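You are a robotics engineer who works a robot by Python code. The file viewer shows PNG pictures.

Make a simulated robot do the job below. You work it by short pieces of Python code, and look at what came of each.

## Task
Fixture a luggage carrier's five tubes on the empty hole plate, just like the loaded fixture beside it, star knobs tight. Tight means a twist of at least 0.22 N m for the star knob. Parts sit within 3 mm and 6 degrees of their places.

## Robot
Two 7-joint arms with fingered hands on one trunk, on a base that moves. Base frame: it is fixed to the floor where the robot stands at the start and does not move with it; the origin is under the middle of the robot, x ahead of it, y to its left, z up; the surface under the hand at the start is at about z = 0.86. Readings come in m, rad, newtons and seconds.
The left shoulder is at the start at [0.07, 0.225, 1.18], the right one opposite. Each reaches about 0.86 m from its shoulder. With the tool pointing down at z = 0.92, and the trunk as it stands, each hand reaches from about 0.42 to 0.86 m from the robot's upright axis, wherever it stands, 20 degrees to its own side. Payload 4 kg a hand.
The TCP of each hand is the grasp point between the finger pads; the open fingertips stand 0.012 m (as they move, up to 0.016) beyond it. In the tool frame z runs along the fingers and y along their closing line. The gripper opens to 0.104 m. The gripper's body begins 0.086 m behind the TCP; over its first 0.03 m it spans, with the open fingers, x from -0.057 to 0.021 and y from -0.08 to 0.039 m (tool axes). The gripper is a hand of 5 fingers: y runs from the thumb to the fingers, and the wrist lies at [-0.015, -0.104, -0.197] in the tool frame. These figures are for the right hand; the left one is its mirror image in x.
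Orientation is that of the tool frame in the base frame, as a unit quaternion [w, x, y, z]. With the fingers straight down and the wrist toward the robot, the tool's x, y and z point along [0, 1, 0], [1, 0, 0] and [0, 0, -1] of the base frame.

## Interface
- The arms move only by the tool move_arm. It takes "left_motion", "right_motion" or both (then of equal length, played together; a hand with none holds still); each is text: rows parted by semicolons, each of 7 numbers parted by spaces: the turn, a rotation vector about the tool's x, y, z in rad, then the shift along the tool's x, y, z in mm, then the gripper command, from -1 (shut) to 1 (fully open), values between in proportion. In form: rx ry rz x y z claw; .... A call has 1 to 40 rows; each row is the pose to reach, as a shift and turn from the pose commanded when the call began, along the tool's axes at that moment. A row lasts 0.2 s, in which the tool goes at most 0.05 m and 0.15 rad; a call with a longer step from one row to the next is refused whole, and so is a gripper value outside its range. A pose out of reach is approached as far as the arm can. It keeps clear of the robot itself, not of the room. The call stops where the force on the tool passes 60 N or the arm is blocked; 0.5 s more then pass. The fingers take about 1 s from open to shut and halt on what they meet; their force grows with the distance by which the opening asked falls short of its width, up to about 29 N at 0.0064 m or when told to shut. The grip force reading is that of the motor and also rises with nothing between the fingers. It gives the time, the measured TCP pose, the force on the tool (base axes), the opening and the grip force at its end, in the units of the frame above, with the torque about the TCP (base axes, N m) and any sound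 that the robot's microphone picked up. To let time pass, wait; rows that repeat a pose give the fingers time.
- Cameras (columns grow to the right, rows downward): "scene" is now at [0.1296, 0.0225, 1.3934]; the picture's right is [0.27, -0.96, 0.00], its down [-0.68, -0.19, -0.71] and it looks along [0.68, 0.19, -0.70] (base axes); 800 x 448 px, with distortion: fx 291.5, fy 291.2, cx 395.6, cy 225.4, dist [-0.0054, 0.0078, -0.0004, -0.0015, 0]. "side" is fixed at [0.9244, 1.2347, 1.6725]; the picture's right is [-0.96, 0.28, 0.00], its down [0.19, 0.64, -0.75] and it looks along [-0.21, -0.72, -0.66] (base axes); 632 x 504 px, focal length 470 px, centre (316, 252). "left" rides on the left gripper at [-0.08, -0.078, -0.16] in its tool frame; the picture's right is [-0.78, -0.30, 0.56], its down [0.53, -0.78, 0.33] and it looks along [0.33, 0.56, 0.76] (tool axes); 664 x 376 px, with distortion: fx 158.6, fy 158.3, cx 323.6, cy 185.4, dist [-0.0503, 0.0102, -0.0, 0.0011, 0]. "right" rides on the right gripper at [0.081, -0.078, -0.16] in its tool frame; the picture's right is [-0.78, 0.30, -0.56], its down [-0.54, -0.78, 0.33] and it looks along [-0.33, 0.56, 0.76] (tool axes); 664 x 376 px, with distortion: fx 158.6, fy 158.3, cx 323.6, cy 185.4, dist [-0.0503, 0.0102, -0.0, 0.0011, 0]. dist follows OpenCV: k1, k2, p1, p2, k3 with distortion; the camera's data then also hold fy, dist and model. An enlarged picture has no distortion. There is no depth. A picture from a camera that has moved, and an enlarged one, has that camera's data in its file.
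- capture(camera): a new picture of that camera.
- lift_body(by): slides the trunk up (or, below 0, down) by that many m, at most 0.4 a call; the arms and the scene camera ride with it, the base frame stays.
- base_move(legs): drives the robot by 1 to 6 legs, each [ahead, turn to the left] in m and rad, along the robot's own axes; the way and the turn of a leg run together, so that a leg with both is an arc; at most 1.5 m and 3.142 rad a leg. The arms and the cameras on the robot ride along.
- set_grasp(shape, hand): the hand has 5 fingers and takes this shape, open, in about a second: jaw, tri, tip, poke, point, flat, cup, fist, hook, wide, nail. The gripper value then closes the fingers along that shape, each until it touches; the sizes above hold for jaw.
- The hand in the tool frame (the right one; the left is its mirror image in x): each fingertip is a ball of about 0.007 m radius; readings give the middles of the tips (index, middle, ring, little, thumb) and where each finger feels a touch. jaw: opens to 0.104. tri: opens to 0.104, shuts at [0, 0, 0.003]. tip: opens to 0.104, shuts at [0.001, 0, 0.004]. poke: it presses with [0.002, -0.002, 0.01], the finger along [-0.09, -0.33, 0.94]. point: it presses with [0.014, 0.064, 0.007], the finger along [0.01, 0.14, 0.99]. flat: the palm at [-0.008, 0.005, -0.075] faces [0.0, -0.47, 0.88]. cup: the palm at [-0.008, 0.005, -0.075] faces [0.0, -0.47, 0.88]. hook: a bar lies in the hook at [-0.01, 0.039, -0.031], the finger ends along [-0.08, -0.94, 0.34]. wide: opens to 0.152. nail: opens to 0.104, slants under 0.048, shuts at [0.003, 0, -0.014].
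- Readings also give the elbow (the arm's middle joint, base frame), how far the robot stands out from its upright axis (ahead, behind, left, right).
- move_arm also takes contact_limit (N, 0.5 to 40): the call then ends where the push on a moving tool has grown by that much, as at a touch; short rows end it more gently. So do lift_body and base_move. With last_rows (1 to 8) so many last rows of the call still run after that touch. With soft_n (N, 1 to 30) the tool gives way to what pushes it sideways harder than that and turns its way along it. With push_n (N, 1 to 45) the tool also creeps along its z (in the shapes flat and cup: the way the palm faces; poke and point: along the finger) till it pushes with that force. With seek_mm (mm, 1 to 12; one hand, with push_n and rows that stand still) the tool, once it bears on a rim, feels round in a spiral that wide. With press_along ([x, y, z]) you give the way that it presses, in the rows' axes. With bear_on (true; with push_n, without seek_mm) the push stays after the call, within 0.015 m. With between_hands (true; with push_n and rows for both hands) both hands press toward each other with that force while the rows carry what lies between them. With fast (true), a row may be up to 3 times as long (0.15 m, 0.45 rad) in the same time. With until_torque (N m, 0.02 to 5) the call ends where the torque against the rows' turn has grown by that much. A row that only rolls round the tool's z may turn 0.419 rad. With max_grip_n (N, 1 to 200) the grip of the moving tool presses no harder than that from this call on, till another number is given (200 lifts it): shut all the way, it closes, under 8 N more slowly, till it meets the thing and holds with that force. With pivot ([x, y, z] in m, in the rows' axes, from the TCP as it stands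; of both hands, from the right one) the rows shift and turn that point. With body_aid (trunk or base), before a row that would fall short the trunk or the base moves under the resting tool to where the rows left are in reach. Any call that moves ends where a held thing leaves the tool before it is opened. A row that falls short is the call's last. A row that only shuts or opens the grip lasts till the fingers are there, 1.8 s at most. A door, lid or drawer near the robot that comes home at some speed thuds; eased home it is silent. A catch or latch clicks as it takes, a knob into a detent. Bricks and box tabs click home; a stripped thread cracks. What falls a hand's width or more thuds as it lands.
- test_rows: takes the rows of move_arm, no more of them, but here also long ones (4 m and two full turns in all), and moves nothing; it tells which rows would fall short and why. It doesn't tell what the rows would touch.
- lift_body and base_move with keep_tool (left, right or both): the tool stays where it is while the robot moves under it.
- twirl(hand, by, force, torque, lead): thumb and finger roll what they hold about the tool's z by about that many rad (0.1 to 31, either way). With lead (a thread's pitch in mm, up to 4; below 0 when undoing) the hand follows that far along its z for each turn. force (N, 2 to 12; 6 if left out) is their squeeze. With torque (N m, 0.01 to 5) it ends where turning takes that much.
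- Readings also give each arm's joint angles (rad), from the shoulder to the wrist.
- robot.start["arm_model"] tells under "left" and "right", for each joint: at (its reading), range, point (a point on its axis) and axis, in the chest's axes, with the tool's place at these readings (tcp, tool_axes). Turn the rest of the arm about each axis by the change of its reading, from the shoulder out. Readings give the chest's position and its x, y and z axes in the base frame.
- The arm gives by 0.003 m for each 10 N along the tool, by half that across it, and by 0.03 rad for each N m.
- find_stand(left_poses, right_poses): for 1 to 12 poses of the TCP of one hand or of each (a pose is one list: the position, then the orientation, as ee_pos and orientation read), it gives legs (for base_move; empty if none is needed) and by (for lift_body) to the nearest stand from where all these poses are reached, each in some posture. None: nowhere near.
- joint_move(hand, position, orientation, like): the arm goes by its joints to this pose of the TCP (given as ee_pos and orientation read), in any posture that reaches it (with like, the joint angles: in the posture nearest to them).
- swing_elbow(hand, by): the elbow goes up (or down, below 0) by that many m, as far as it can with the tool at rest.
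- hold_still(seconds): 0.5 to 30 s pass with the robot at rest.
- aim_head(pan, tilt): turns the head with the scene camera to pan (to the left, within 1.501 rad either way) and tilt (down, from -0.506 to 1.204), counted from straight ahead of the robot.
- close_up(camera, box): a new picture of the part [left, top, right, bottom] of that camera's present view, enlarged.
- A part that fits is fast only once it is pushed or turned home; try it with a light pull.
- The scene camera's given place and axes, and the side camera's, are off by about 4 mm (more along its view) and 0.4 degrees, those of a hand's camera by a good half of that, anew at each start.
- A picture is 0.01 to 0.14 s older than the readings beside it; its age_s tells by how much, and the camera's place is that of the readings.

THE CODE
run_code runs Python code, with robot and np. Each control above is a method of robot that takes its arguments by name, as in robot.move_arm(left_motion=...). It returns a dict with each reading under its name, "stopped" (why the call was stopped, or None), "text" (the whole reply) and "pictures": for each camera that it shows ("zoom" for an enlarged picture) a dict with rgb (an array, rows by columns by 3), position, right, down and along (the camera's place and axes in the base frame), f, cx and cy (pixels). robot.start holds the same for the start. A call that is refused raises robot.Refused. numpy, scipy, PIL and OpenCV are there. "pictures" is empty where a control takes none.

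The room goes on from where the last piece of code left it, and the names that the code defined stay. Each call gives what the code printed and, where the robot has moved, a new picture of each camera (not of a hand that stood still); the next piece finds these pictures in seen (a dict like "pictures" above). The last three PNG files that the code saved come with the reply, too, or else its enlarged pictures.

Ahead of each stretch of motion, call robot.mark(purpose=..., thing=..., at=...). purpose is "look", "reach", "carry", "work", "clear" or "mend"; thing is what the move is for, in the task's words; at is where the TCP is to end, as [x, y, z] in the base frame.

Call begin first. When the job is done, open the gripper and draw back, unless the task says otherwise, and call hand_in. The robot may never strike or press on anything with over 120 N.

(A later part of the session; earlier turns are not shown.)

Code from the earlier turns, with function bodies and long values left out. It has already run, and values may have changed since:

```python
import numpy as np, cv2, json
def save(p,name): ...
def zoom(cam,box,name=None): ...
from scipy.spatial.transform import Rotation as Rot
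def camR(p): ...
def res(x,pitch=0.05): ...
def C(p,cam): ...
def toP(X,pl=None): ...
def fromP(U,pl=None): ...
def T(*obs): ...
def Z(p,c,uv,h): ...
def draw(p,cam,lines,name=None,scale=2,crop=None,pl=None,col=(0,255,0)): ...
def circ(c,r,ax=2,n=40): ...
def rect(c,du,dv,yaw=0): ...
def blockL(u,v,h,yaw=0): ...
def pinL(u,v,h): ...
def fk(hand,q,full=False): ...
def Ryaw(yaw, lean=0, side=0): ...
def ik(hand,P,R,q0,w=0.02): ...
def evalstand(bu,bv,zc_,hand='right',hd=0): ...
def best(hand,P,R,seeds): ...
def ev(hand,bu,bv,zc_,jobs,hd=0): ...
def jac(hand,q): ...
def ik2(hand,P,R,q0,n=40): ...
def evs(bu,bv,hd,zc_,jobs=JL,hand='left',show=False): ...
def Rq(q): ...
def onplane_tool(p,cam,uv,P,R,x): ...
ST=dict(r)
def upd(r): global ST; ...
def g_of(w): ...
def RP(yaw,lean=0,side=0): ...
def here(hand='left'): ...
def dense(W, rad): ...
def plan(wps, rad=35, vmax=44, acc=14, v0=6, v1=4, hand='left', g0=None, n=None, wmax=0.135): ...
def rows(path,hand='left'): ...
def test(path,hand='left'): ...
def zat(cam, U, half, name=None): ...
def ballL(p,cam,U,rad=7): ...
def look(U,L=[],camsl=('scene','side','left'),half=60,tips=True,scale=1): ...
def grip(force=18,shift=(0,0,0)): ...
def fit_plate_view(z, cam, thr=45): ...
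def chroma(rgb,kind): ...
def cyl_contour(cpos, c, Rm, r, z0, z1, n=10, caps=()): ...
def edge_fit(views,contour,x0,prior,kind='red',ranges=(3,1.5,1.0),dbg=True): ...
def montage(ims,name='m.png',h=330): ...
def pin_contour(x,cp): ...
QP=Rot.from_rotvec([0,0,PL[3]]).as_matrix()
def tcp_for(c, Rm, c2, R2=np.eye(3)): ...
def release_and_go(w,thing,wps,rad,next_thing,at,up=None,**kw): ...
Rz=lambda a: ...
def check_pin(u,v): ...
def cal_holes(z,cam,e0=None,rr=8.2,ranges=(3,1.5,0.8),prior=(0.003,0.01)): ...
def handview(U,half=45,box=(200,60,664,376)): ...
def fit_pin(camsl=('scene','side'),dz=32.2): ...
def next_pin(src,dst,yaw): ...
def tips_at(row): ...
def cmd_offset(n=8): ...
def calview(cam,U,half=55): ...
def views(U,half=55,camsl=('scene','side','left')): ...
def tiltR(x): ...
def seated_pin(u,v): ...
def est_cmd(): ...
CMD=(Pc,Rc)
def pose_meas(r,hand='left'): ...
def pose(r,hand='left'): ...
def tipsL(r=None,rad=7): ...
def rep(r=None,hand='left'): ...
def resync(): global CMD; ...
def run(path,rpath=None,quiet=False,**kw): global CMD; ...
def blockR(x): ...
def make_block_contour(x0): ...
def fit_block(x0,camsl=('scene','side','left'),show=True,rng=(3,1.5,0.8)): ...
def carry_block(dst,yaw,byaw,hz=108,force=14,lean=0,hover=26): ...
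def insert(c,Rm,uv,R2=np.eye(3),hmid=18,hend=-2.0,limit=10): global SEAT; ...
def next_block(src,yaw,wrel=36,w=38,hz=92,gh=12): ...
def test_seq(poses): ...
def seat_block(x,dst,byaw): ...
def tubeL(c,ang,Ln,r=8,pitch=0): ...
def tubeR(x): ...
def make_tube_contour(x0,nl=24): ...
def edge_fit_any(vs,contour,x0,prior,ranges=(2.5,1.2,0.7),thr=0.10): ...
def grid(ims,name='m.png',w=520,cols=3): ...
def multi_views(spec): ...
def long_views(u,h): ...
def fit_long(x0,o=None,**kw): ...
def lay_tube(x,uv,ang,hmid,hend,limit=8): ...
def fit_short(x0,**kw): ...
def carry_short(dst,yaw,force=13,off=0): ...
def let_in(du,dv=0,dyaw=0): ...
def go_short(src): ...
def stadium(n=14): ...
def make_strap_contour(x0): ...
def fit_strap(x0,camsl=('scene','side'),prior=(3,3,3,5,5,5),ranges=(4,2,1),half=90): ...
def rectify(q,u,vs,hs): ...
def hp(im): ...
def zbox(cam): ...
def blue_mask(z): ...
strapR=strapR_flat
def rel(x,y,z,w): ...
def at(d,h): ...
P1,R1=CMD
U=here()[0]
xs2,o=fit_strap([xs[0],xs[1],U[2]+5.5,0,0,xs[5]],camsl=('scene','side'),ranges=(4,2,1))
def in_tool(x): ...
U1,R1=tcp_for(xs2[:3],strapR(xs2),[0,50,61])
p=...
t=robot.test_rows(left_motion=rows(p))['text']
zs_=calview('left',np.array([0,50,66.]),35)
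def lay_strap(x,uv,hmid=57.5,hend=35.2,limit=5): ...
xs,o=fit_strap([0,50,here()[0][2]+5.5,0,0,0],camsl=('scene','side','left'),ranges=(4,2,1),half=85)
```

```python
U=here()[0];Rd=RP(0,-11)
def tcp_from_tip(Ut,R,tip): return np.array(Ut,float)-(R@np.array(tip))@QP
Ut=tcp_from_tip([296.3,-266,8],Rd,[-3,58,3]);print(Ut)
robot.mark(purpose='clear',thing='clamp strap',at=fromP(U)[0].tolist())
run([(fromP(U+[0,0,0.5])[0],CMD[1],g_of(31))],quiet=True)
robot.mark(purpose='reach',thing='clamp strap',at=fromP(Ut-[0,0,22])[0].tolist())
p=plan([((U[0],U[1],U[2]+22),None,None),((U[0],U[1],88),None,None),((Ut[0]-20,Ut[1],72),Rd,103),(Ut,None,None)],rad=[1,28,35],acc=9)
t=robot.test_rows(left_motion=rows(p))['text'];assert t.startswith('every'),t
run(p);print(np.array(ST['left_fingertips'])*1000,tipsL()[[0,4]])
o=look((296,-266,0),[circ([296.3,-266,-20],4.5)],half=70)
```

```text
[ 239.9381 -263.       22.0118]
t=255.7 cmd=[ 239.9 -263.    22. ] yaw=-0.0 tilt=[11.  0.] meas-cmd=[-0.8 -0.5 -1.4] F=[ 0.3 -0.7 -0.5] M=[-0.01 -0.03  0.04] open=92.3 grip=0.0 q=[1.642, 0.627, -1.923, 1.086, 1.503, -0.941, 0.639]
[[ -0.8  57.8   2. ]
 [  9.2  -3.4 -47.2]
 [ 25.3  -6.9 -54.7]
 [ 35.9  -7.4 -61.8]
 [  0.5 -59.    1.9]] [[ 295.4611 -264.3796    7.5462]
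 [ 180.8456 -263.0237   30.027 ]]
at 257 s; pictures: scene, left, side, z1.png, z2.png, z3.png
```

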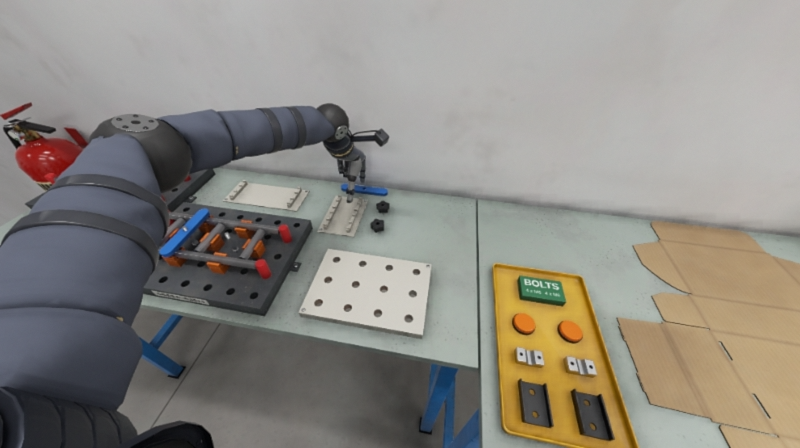

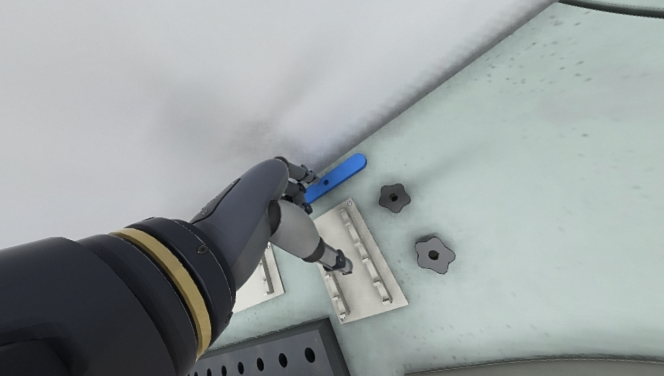

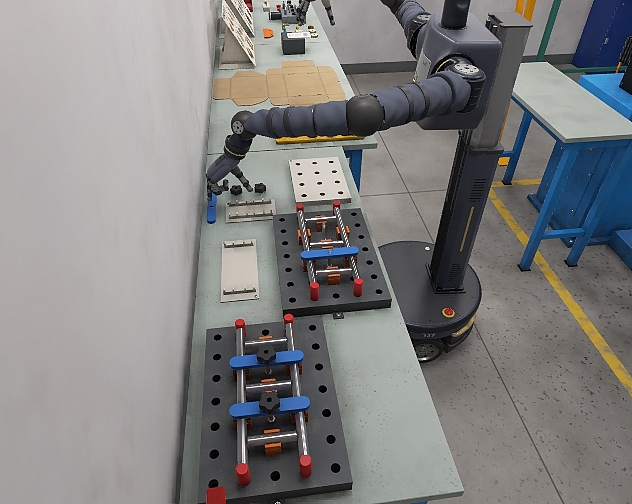

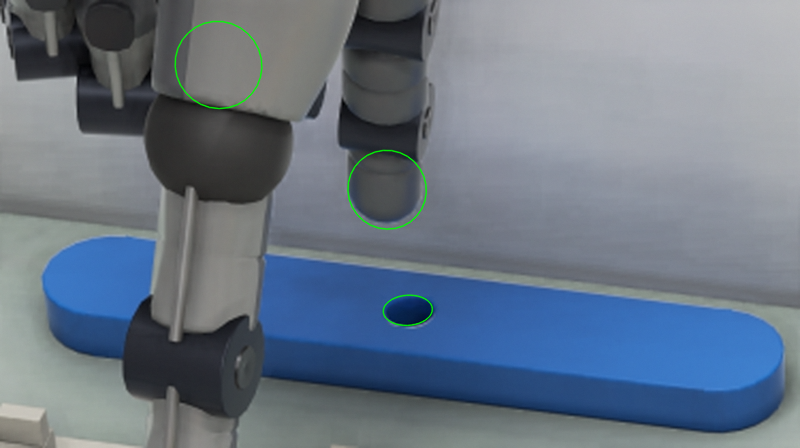

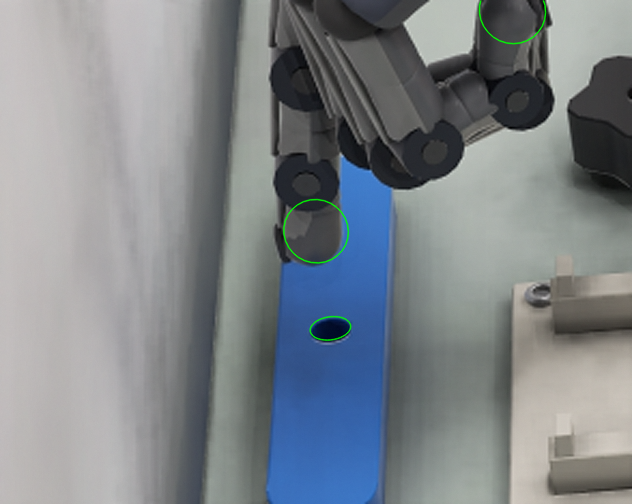

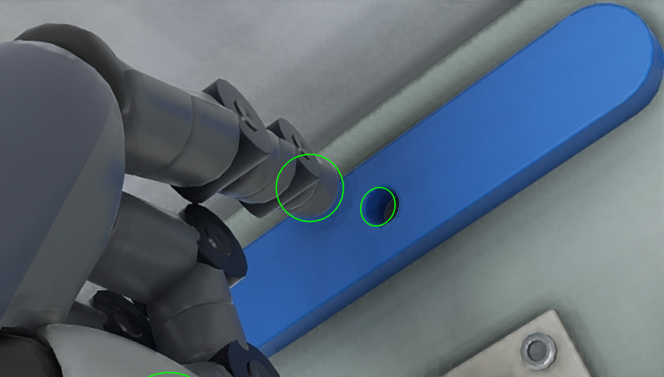

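```python
U=here()[0]
run(plan([(U+[-0.6,-1.8,-10],None,None),(U+[-0.6,-1.8,-25],None,None)],rad=3,vmax=5,v0=4,v1=3),contact_limit=4)
print(tipsL()[[0,4]])
U=here()[0]
robot.mark(purpose='work',thing='clamp strap',at=fromP(U+[-29,-142,0])[0].tolist())
p=plan([(U+[-9,-45,0],None,None)],vmax=12,acc=4,v0=3,v1=4)
run(p,push_n=4)
print(tipsL()[[0,4]])
t=tipsL()[0]
xs,o=fit_strap([t[0],t[1],-30,0,0,90],ranges=(8,4,2,1),prior=(6,6,0.3,0.2,0.2,8))
```

```text
t=260.6 cmd=[ 239.3 -264.8   -3. ] yaw=0.0 tilt=[11.  0.] meas-cmd=[-1.1  0.5  1. ] F=[-0.9 -0.3  3.6] M=[-0.06 -0.23 -0.02] open=92.3 grip=0.1 q=[1.597, 0.616, -1.923, 1.073, 1.475, -0.901, 0.654]
   > left_touch: [[-0.0028, 0.0654, 0.007], -, -, -, -]
[[ 294.6368 -265.1217  -14.7376]
 [ 179.8969 -263.7716    7.0999]]
t=262.3 cmd=[ 229.8 -309.8   -3.3] yaw=0.0 tilt=[11.1 -0. ] meas-cmd=[2.5 0.4 2.2] F=[0.5 1.4 3.9] M=[ 0.04 -0.27  0.08] open=91.8 grip=0.1 q=[1.604, 0.565, -1.923, 1.133, 1.407, -0.925, 0.794]
   > left_touch: [[-0.0036, 0.0627, 0.0084], -, -, -, -]
[[ 288.146  -309.5563  -14.5277]
 [ 173.8714 -309.338     7.6686]]
strap [ 291.27 -306.11  -29.55   -0.35    0.05   87.25] {'scene': (11, 56), 'side': (21, 56)}
at 263 s; pictures: scene, left, side, m.png
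```

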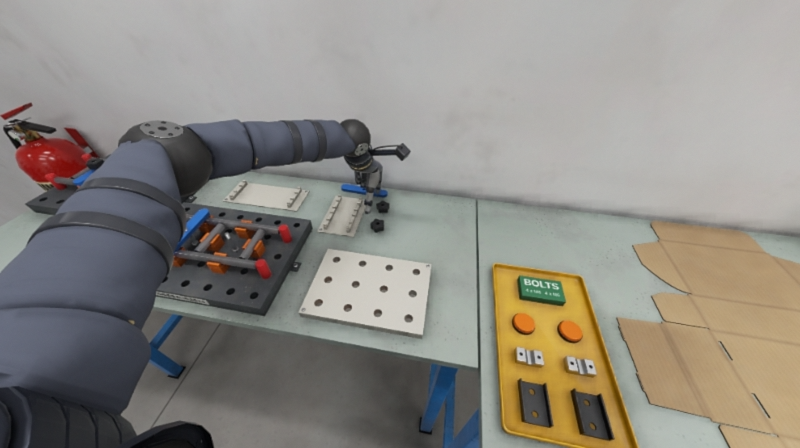

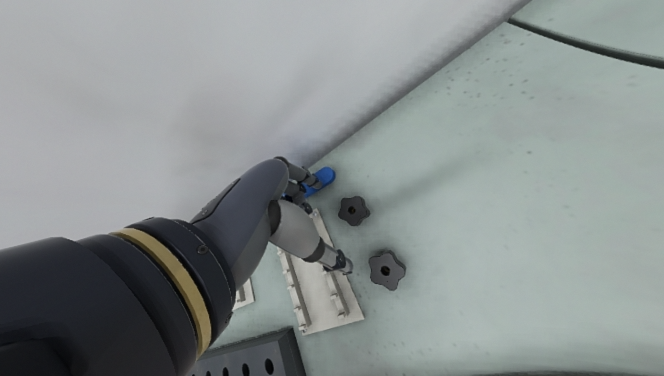

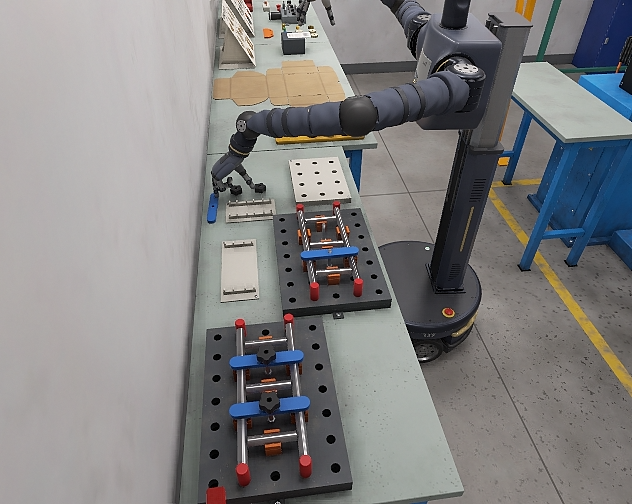

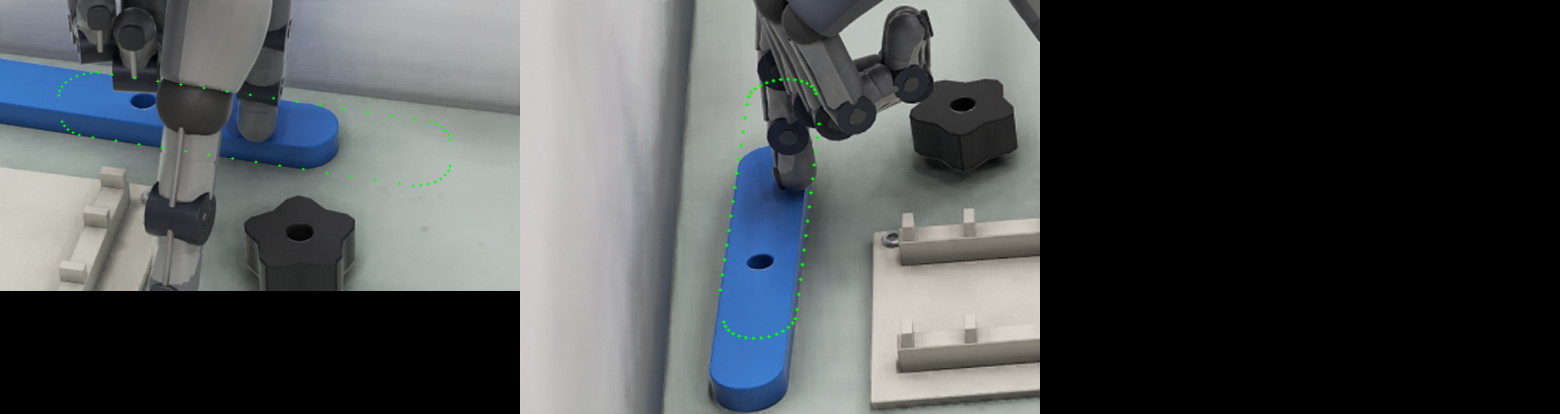

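```python
xs,o=fit_strap([296,-268,-30,0,0,89],ranges=(6,4,2,1),prior=(6,6,0.3,0.1,0.1,8))
```

```text
strap [ 294.2  -266.93  -31.37    1.09    0.05   88.28] {'scene': (36, 56), 'side': (19, 56)}
at 266 s; pictures: m.png
```

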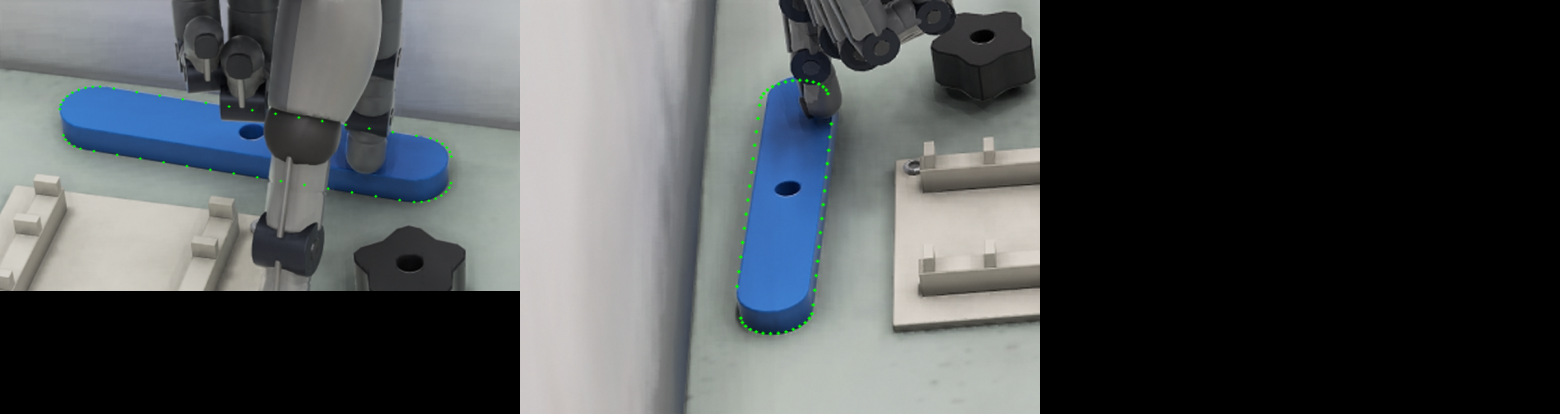

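```python
Rd=RP(0,-14);tip=[-1.2,58,2.5];U=here()[0]
robot.mark(purpose='mend',thing='clamp strap',at=fromP(tcp_from_tip([298.5,-185,-21.8],Rd,tip))[0].tolist())
p=plan([(U+[0,0,20],None,None),(tcp_from_tip([298.5,-184,6],Rd,tip),Rd,None),(tcp_from_tip([298.5,-184,-21.8],Rd,tip),None,None)],rad=[12,14],acc=8,vmax=26)
t=robot.test_rows(left_motion=rows(p))['text'];assert t.startswith('every'),t
run(p);print(tipsL()[[0,4]])
o=look((297,-195,-18),[],half=50,camsl=('scene','side'))
```

```text
t=268.3 cmd=[ 242.8 -182.8   -5.3] yaw=-0.0 tilt=[14. -0.] meas-cmd=[-0.4  0.8  0. ] F=[ 0.6 -0.7 -0.6] M=[-0.01 -0.01  0.  ] open=91.1 grip=0.0 q=[1.553, 0.686, -1.854, 0.906, 1.6, -0.949, 0.356]
[[ 298.7859 -181.7443  -21.7976]
 [ 184.6529 -181.6257    6.9682]]
at 269 s; pictures: scene, left, side, z1.png, z2.png
```

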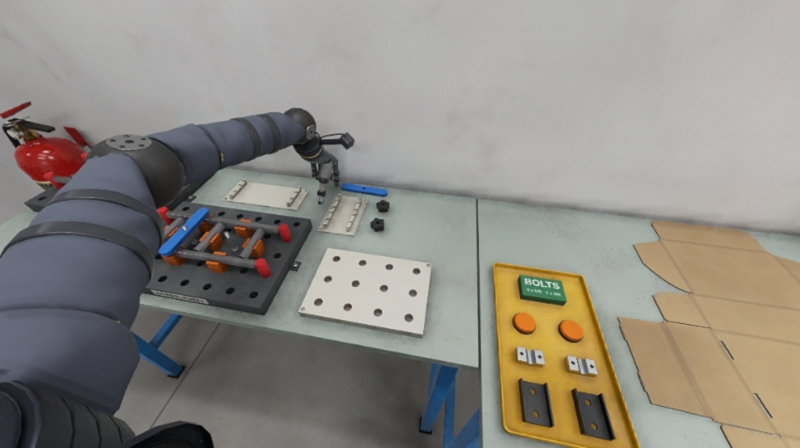

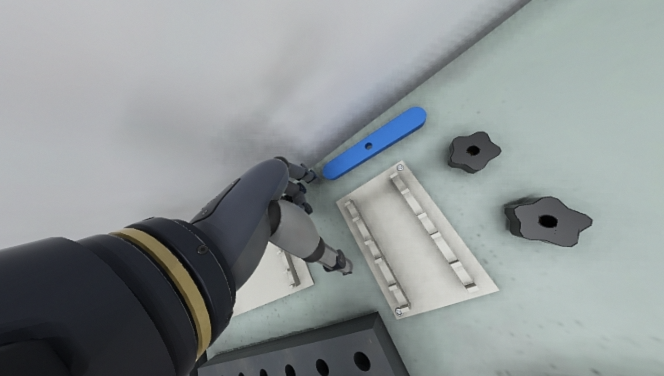

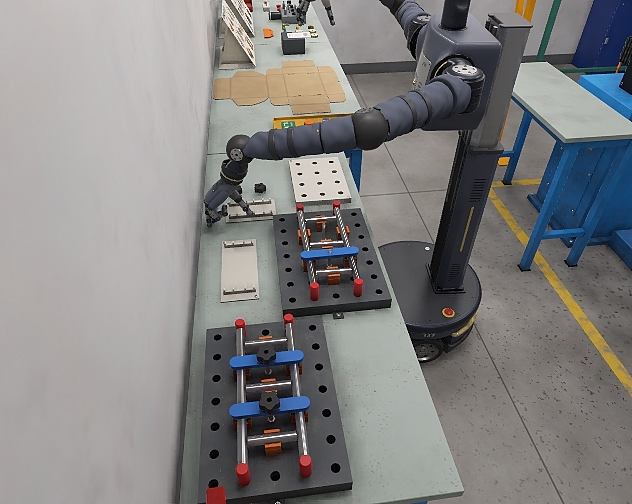

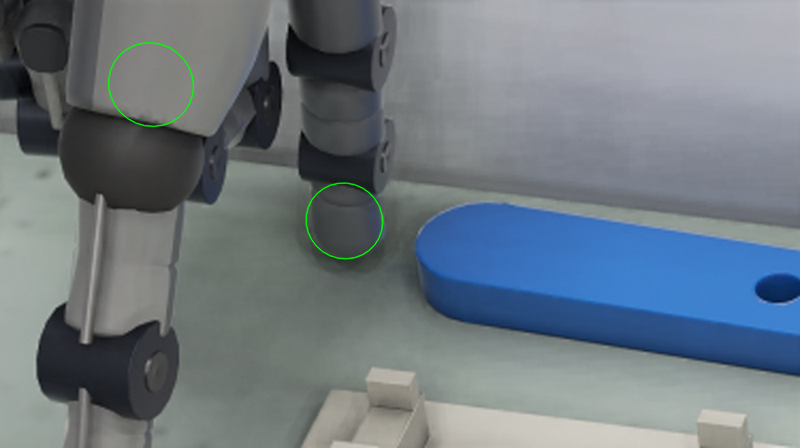

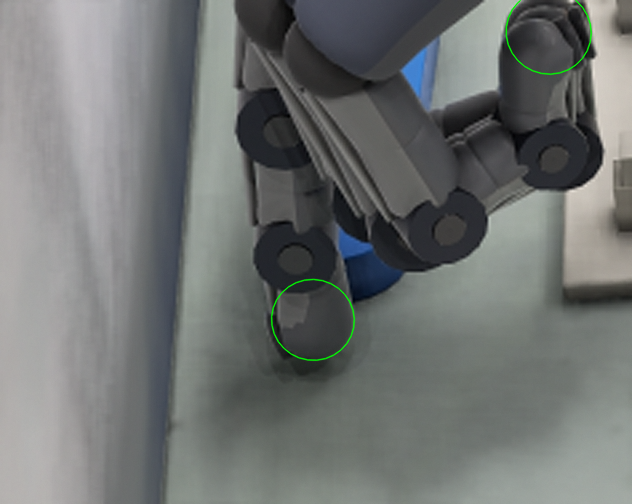

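```python
U=here()[0]
robot.mark(purpose='work',thing='clamp strap',at=fromP(U+[0,-150,0])[0].tolist())
run(plan([(U+[-0.5,-67,-0.5],None,None)],vmax=11,acc=4,v0=4,v1=4));print(tipsL()[[0,4]])
xs,o=fit_strap([290,-327,-30,0,0,84],ranges=(10,6,4,2,1),prior=(8,8,0.3,0.1,0.1,10))
```

```text
t=271.2 cmd=[ 242.3 -249.8   -5.8] yaw=-0.0 tilt=[14.  0.] meas-cmd=[ 0.7  0.1 -1. ] F=[0.3 0.8 0.7] M=[ 0.06 -0.05  0.01] open=91.1 grip=0.0 q=[1.559, 0.593, -1.873, 0.96, 1.532, -0.956, 0.531]
   > left_touch: [[-0.0058, 0.052, 0.002], -, -, -, -]
[[ 295.045  -249.9338  -23.173 ]
 [ 185.2886 -249.3289    5.3942]]
strap [ 286.61 -323.34  -31.44   -0.02    0.82   89.86] {'scene': (54, 56), 'side': (6, 56)}
at 272 s; pictures: scene, left, side, m.png
```

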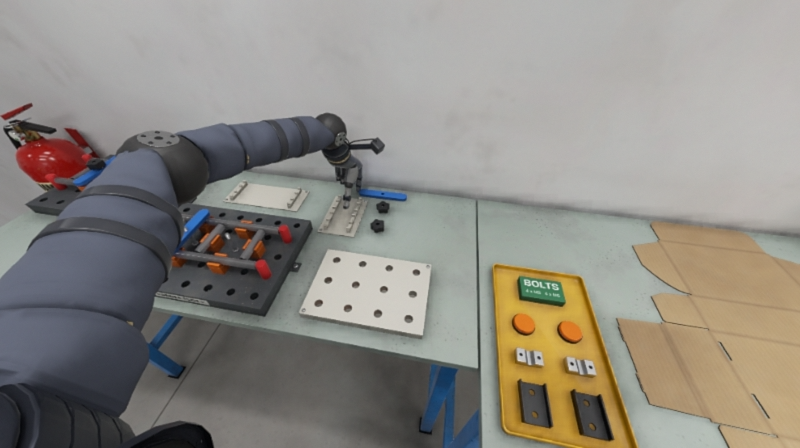

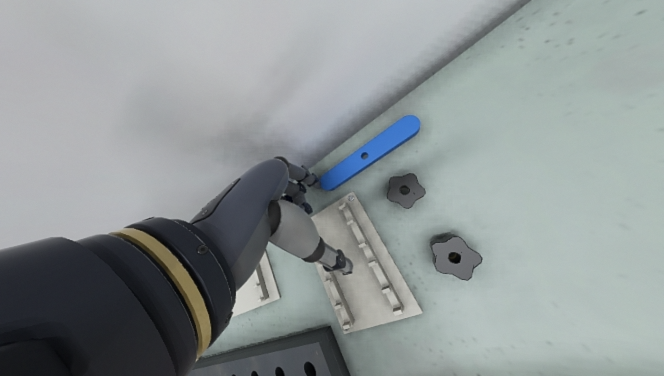

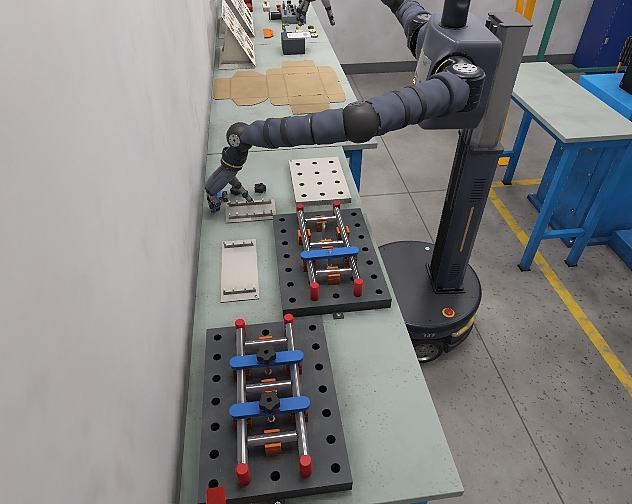

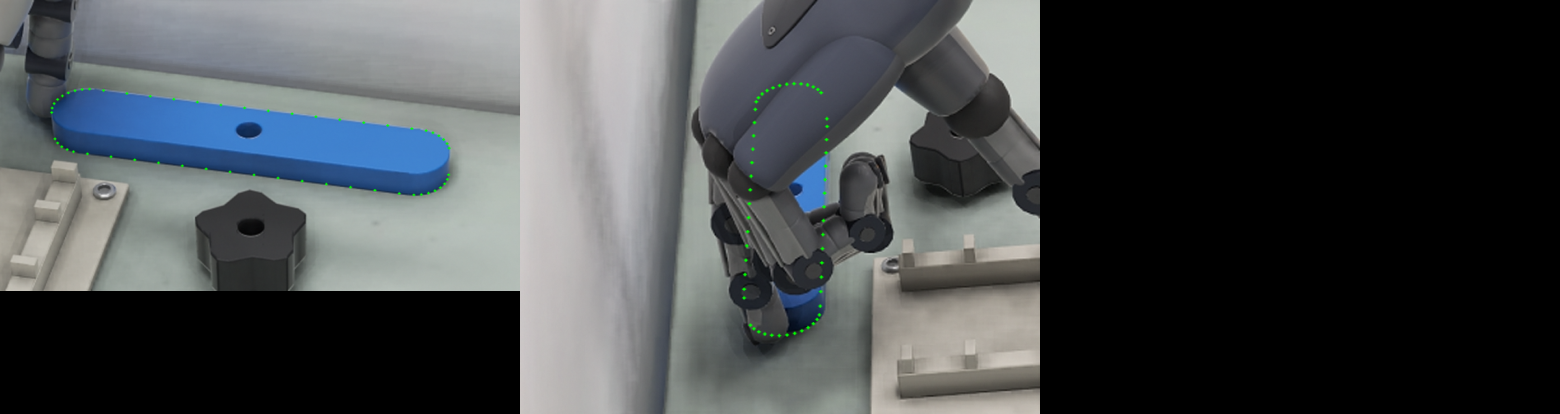

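```python
o=look((290,-255,-18),[],half=45,camsl=('scene','side','left'))
print(np.array(ST['left_fingertips'])[0]*1000)
U=here()[0]
run(plan([(U+[-3,3,0.3],None,None),(U+[-8,2,0.3],None,None),(U+[-14,-45,0.3],None,None)],rad=[2,3],vmax=10,acc=4,v0=4,v1=4));print(tipsL()[[0,4]])
xs,o=fit_strap([279,-370,-30,0,0,90],ranges=(10,6,4,2,1),prior=(8,8,0.1,0.1,0.1,10))
```

```text
[-0.4 54.4  3.5]
t=276.7 cmd=[ 228.3 -294.8   -5.5] yaw=-0.0 tilt=[14.  0.] meas-cmd=[-0.8 -1.   0.8] F=[-0.1  0.7 -0.1] M=[ 0.   -0.01  0.04] open=97.3 grip=0.0 q=[1.59, 0.564, -1.909, 1.077, 1.475, -0.967, 0.698]
   > left_touch: [[-0.0061, 0.0551, 0.0015], -, -, -, -]
[[ 283.4348 -295.4432  -20.5927]
 [ 169.7525 -295.4443    7.4942]]
strap [ 280.86 -368.48  -30.5     0.01    0.96   94.93] {'scene': (50, 56), 'side': (9, 56)}
at 277 s; pictures: scene, left, side, z2.png, z3.png, m.png
```

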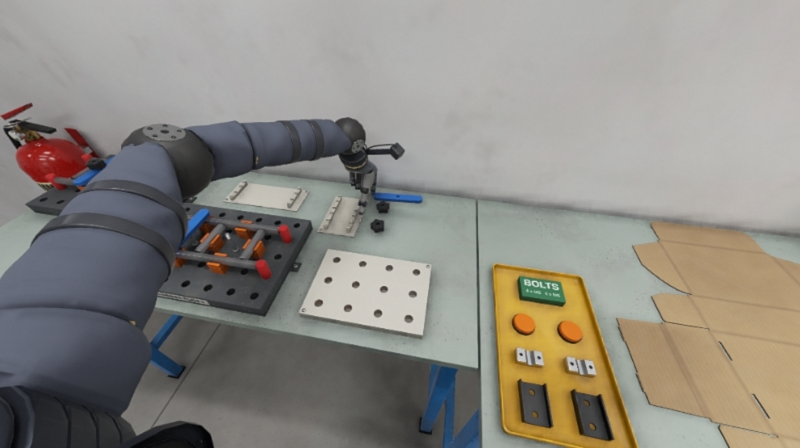

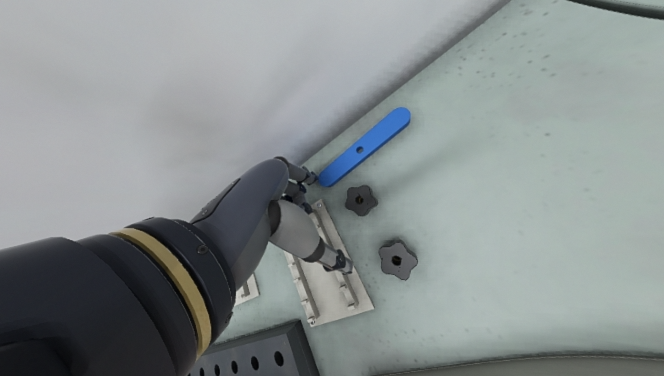

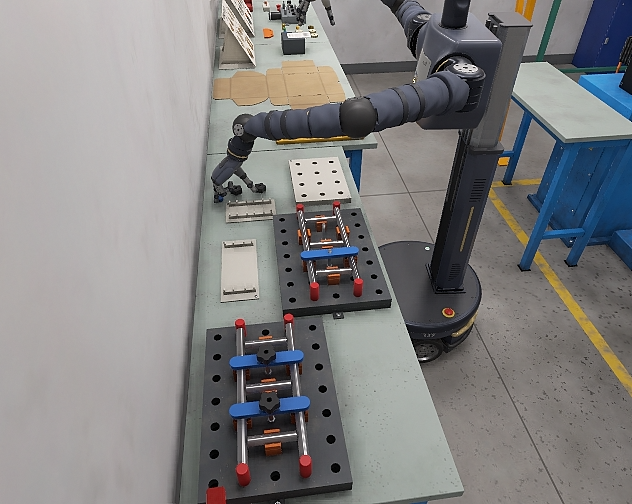

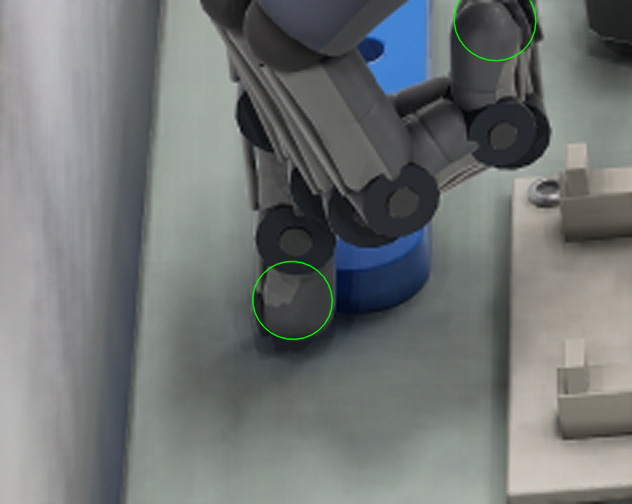

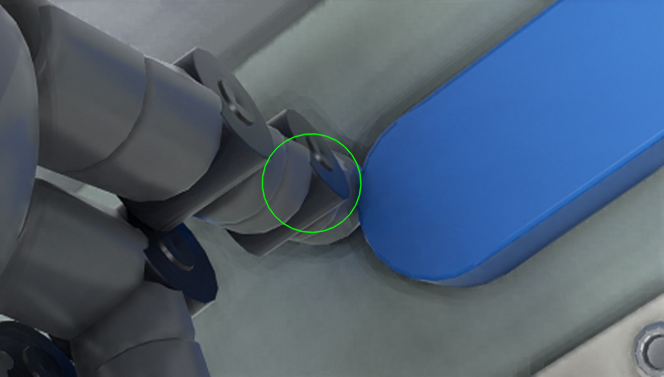

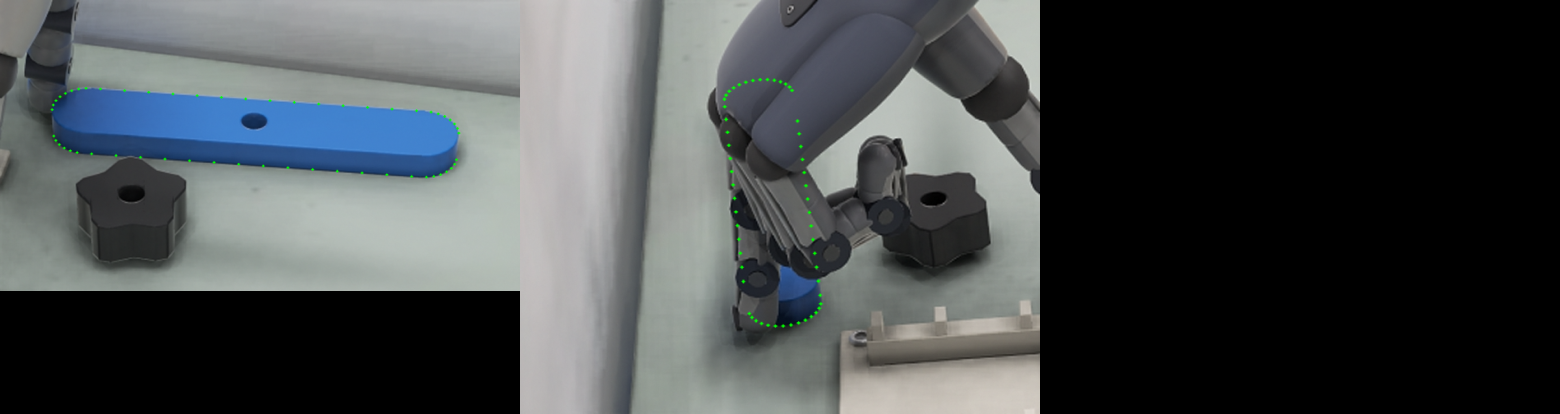

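```python
U=here()[0];t0_=np.array([283.6,-295.0,-21.0])
W=lambda u,v,h:(U+np.array([u,v,h])-t0_,None,None)
run(plan([W(300,-295,-20.5),W(304,-371,-21.3),W(284.5,-374,-21.5)],rad=[10,3],vmax=16,acc=4,v0=4,v1=3));print(tipsL()[[0,4]])
xs,o=fit_strap([267,-371,-30,0,0,92],ranges=(10,6,4,2,1),prior=(8,8,0.1,0.1,0.1,10))
```

```text
t=279.7 cmd=[ 229.2 -373.8   -6. ] yaw=-0.0 tilt=[14.  0.] meas-cmd=[ 0.3  0.4 -0.9] F=[-0.2 -0.2  0.4] M=[-0.02 -0.03  0.03] open=98.5 grip=0.0 q=[1.592, 0.398, -1.923, 1.019, 1.47, -0.993, 0.812]
   > left_touch: [[0.0001, 0.0521, 0.0009], -, -, -, -]
[[ 288.0661 -372.6135  -23.7482]
 [ 171.7351 -372.887     5.2928]]
strap [ 267.79 -370.39  -30.12   -0.02    1.49   89.85] {'scene': (44, 56), 'side': (24, 56)}
at 280 s; pictures: scene, left, side, m.png
```

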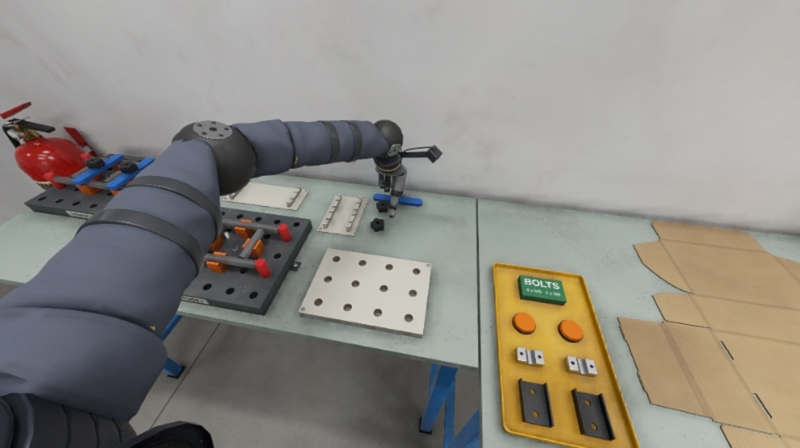

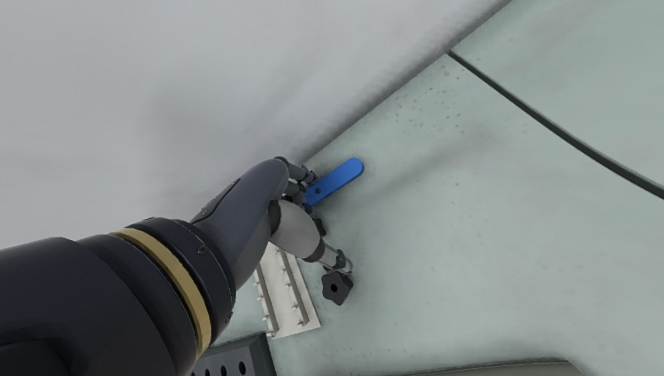

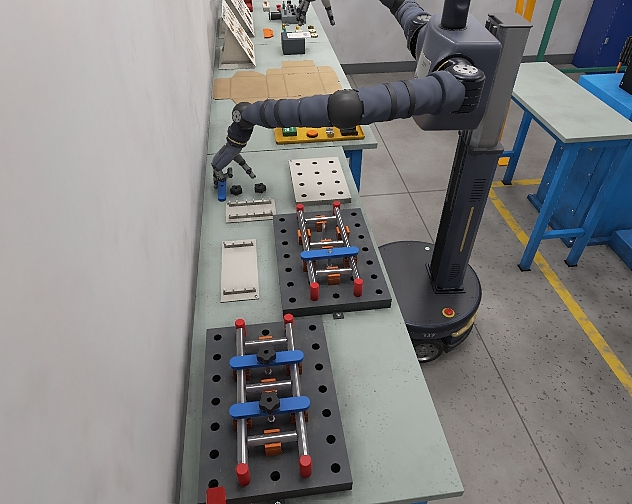

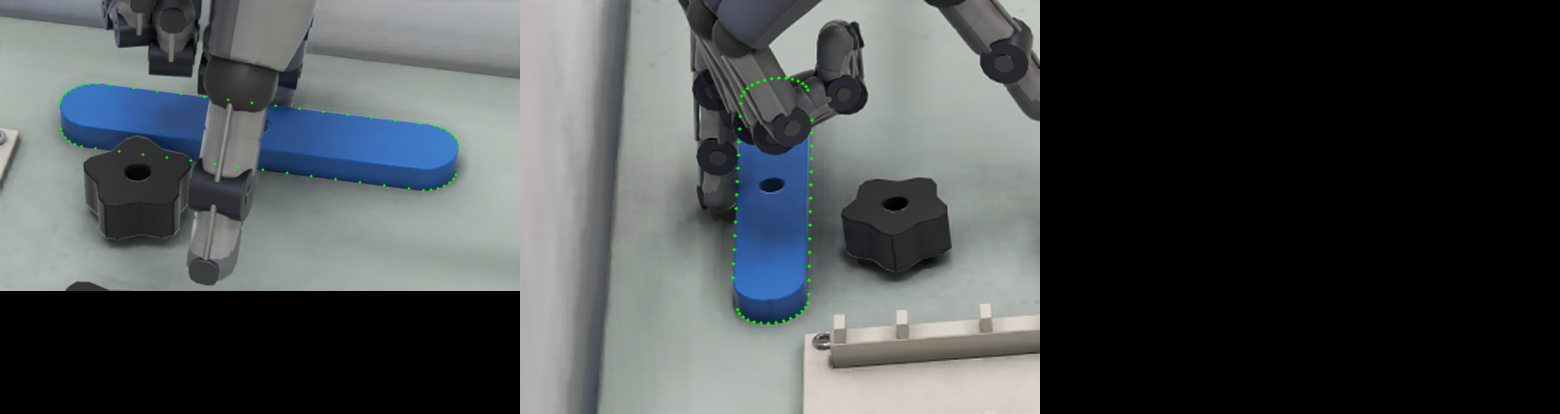

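```python
U=here()[0];Rn=RP(xs[5]-90);c=np.array([xs[0],xs[1],0])+(Rn@np.array([1.6,0.8,0]))@QP;c[2]=0;print(c)
robot.mark(purpose='reach',thing='clamp strap',at=fromP([c[0],c[1],-36])[0].tolist())
p=plan([(U+[4,0,20],None,None),((256,c[1],14),Rn,35),((c[0],c[1],-2),None,None),((c[0],c[1],-22),None,None)],rad=[8,8,8],acc=5,vmax=10,v0=4,v1=4)
t=robot.test_rows(left_motion=rows(p))['text'];assert t.startswith('every'),t
run(p);print(np.array(ST['left_fingertips'])[[0,4]]*1000)
o=look((c[0],c[1],-5),[],half=80,tips=False)
```

```text
[ 268.5937 -368.7874    0.    ]
t=282.0 cmd=[ 268.6 -368.8  -22. ] yaw=-0.1 tilt=[0. 0.] meas-cmd=[ 1.3 -0.5 -1.1] F=[1.  0.4 0.9] M=[-0.04 -0.01 -0.02] open=34.3 grip=0.1 q=[1.552, 0.403, -1.979, 1.035, 1.196, -0.773, 1.026]
[[ -1.7  22.3 -14.3]
 [ -2.2 -23.6 -14.7]]
at 282 s; pictures: scene, left, side, z1.png, z2.png, z3.png
```

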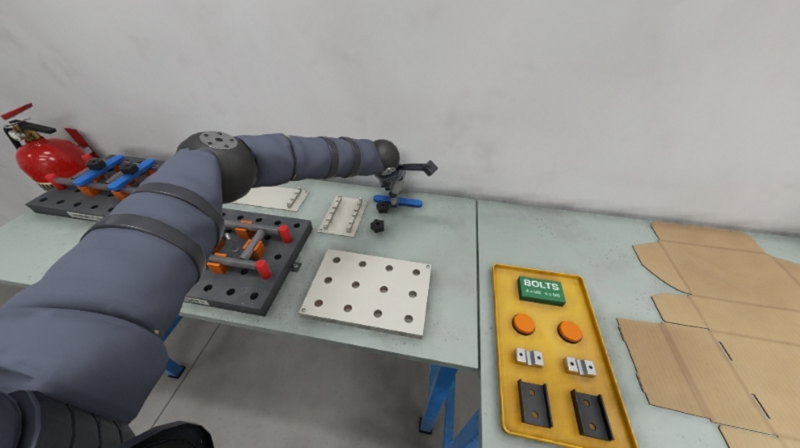

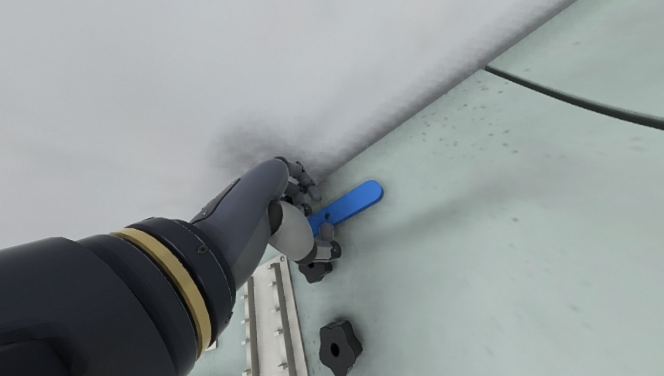

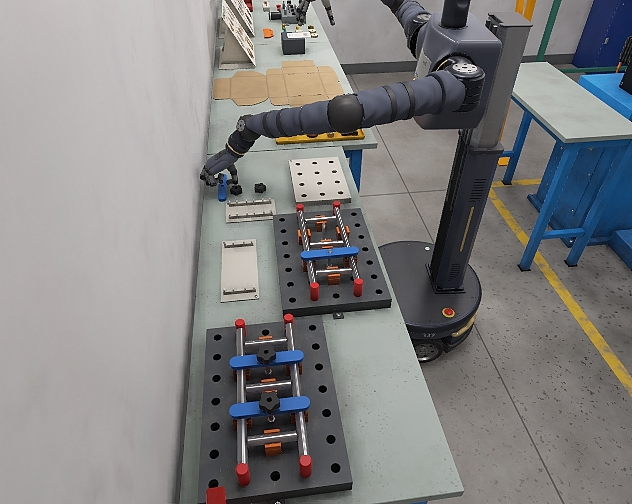

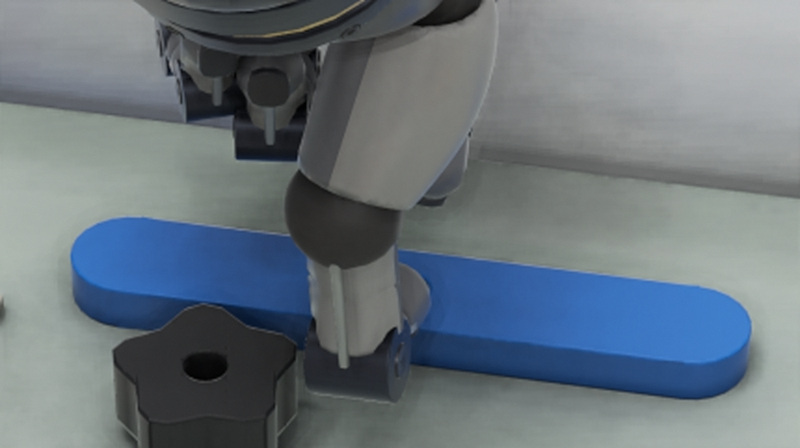

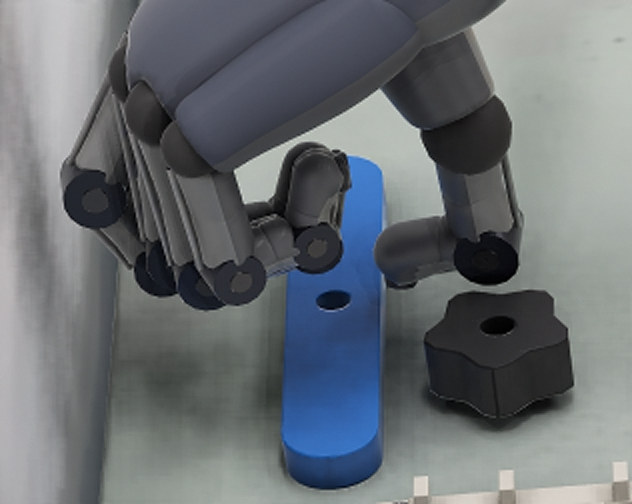

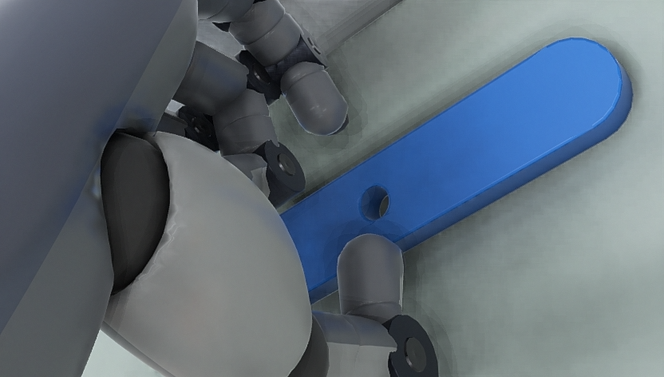

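```python
run(plan([((c[0]-0.8,c[1],-41),None,None)],vmax=4.5,v0=4,v1=3),contact_limit=3)
P1,R1=CMD
run([(P1,R1,g_of(33)),(P1,R1,-1)],push_n=3,max_grip_n=14)
U=here()[0]
robot.mark(purpose='carry',thing='clamp strap',at=fromP([0,-50,30])[0].tolist())
run([(fromP(U+[0,0,d])[0],CMD[1],-1) for d in (3,9,17,25,30)])
U=here()[0]
xs2,o=fit_strap([xs[0],xs[1],U[2]+5.5,0,0,xs[5]],camsl=('scene','side'),ranges=(4,2,1));in_tool(xs2)
```

```text
t=283.7 cmd=[ 267.9 -368.7  -36.8] yaw=-0.2 tilt=[-0.1  0. ] meas-cmd=[ 0.9 -0.2  1.3] F=[0.1 0.4 1.1] M=[ 0.01 -0.04  0.03] open=35.2 grip=0.1 q=[1.524, 0.396, -1.976, 1.018, 1.175, -0.757, 1.035]
   > left_touch: [[-0.0052, 0.0205, -0.0063], -, -, -, -]
   > stopped in row 5 (left hand): the force on the tool changed by as much as was asked; the commanded pose now lies on the row's line, as far along as the tool got
t=285.3 cmd=[ 268.2 -368.9  -38.8] yaw=-0.1 tilt=[0. 0.] meas-cmd=[-0.7 -0.4  1.7] F=[-0.8 -0.8  3.6] M=[ 0.02 -0.02 -0.05] open=21.2 grip=13.9 q=[1.524, 0.4, -1.976, 1.025, 1.166, -0.754, 1.044]
   > left_touch: [[0.0005, 0.0121, -0.01], -, -, -, [0.0007, -0.0118, -0.0112]]
t=286.6 cmd=[ 268.2 -368.9   -8.8] yaw=-0.1 tilt=[0. 0.] meas-cmd=[ 0.  0. -0.] F=[-0.3 -0.3 -2.4] M=[0. 0. 0.] open=19.9 grip=14.0 q=[1.567, 0.422, -1.951, 1.068, 1.183, -0.805, 1.023]
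   > left_touch: [[0.0, 0.0113, -0.0114], -, -, -, [-0.0006, -0.0116, -0.011]]
strap [ 268.59 -370.23   -5.37    1.77    1.33   91.75] {'scene': (44, 56), 'side': (26, 56)}
strap underside in tool [-1.3  0.3 -3.4] rot [-1.1  1.8 -1.9]
at 287 s; pictures: scene, left, side, m.png
```

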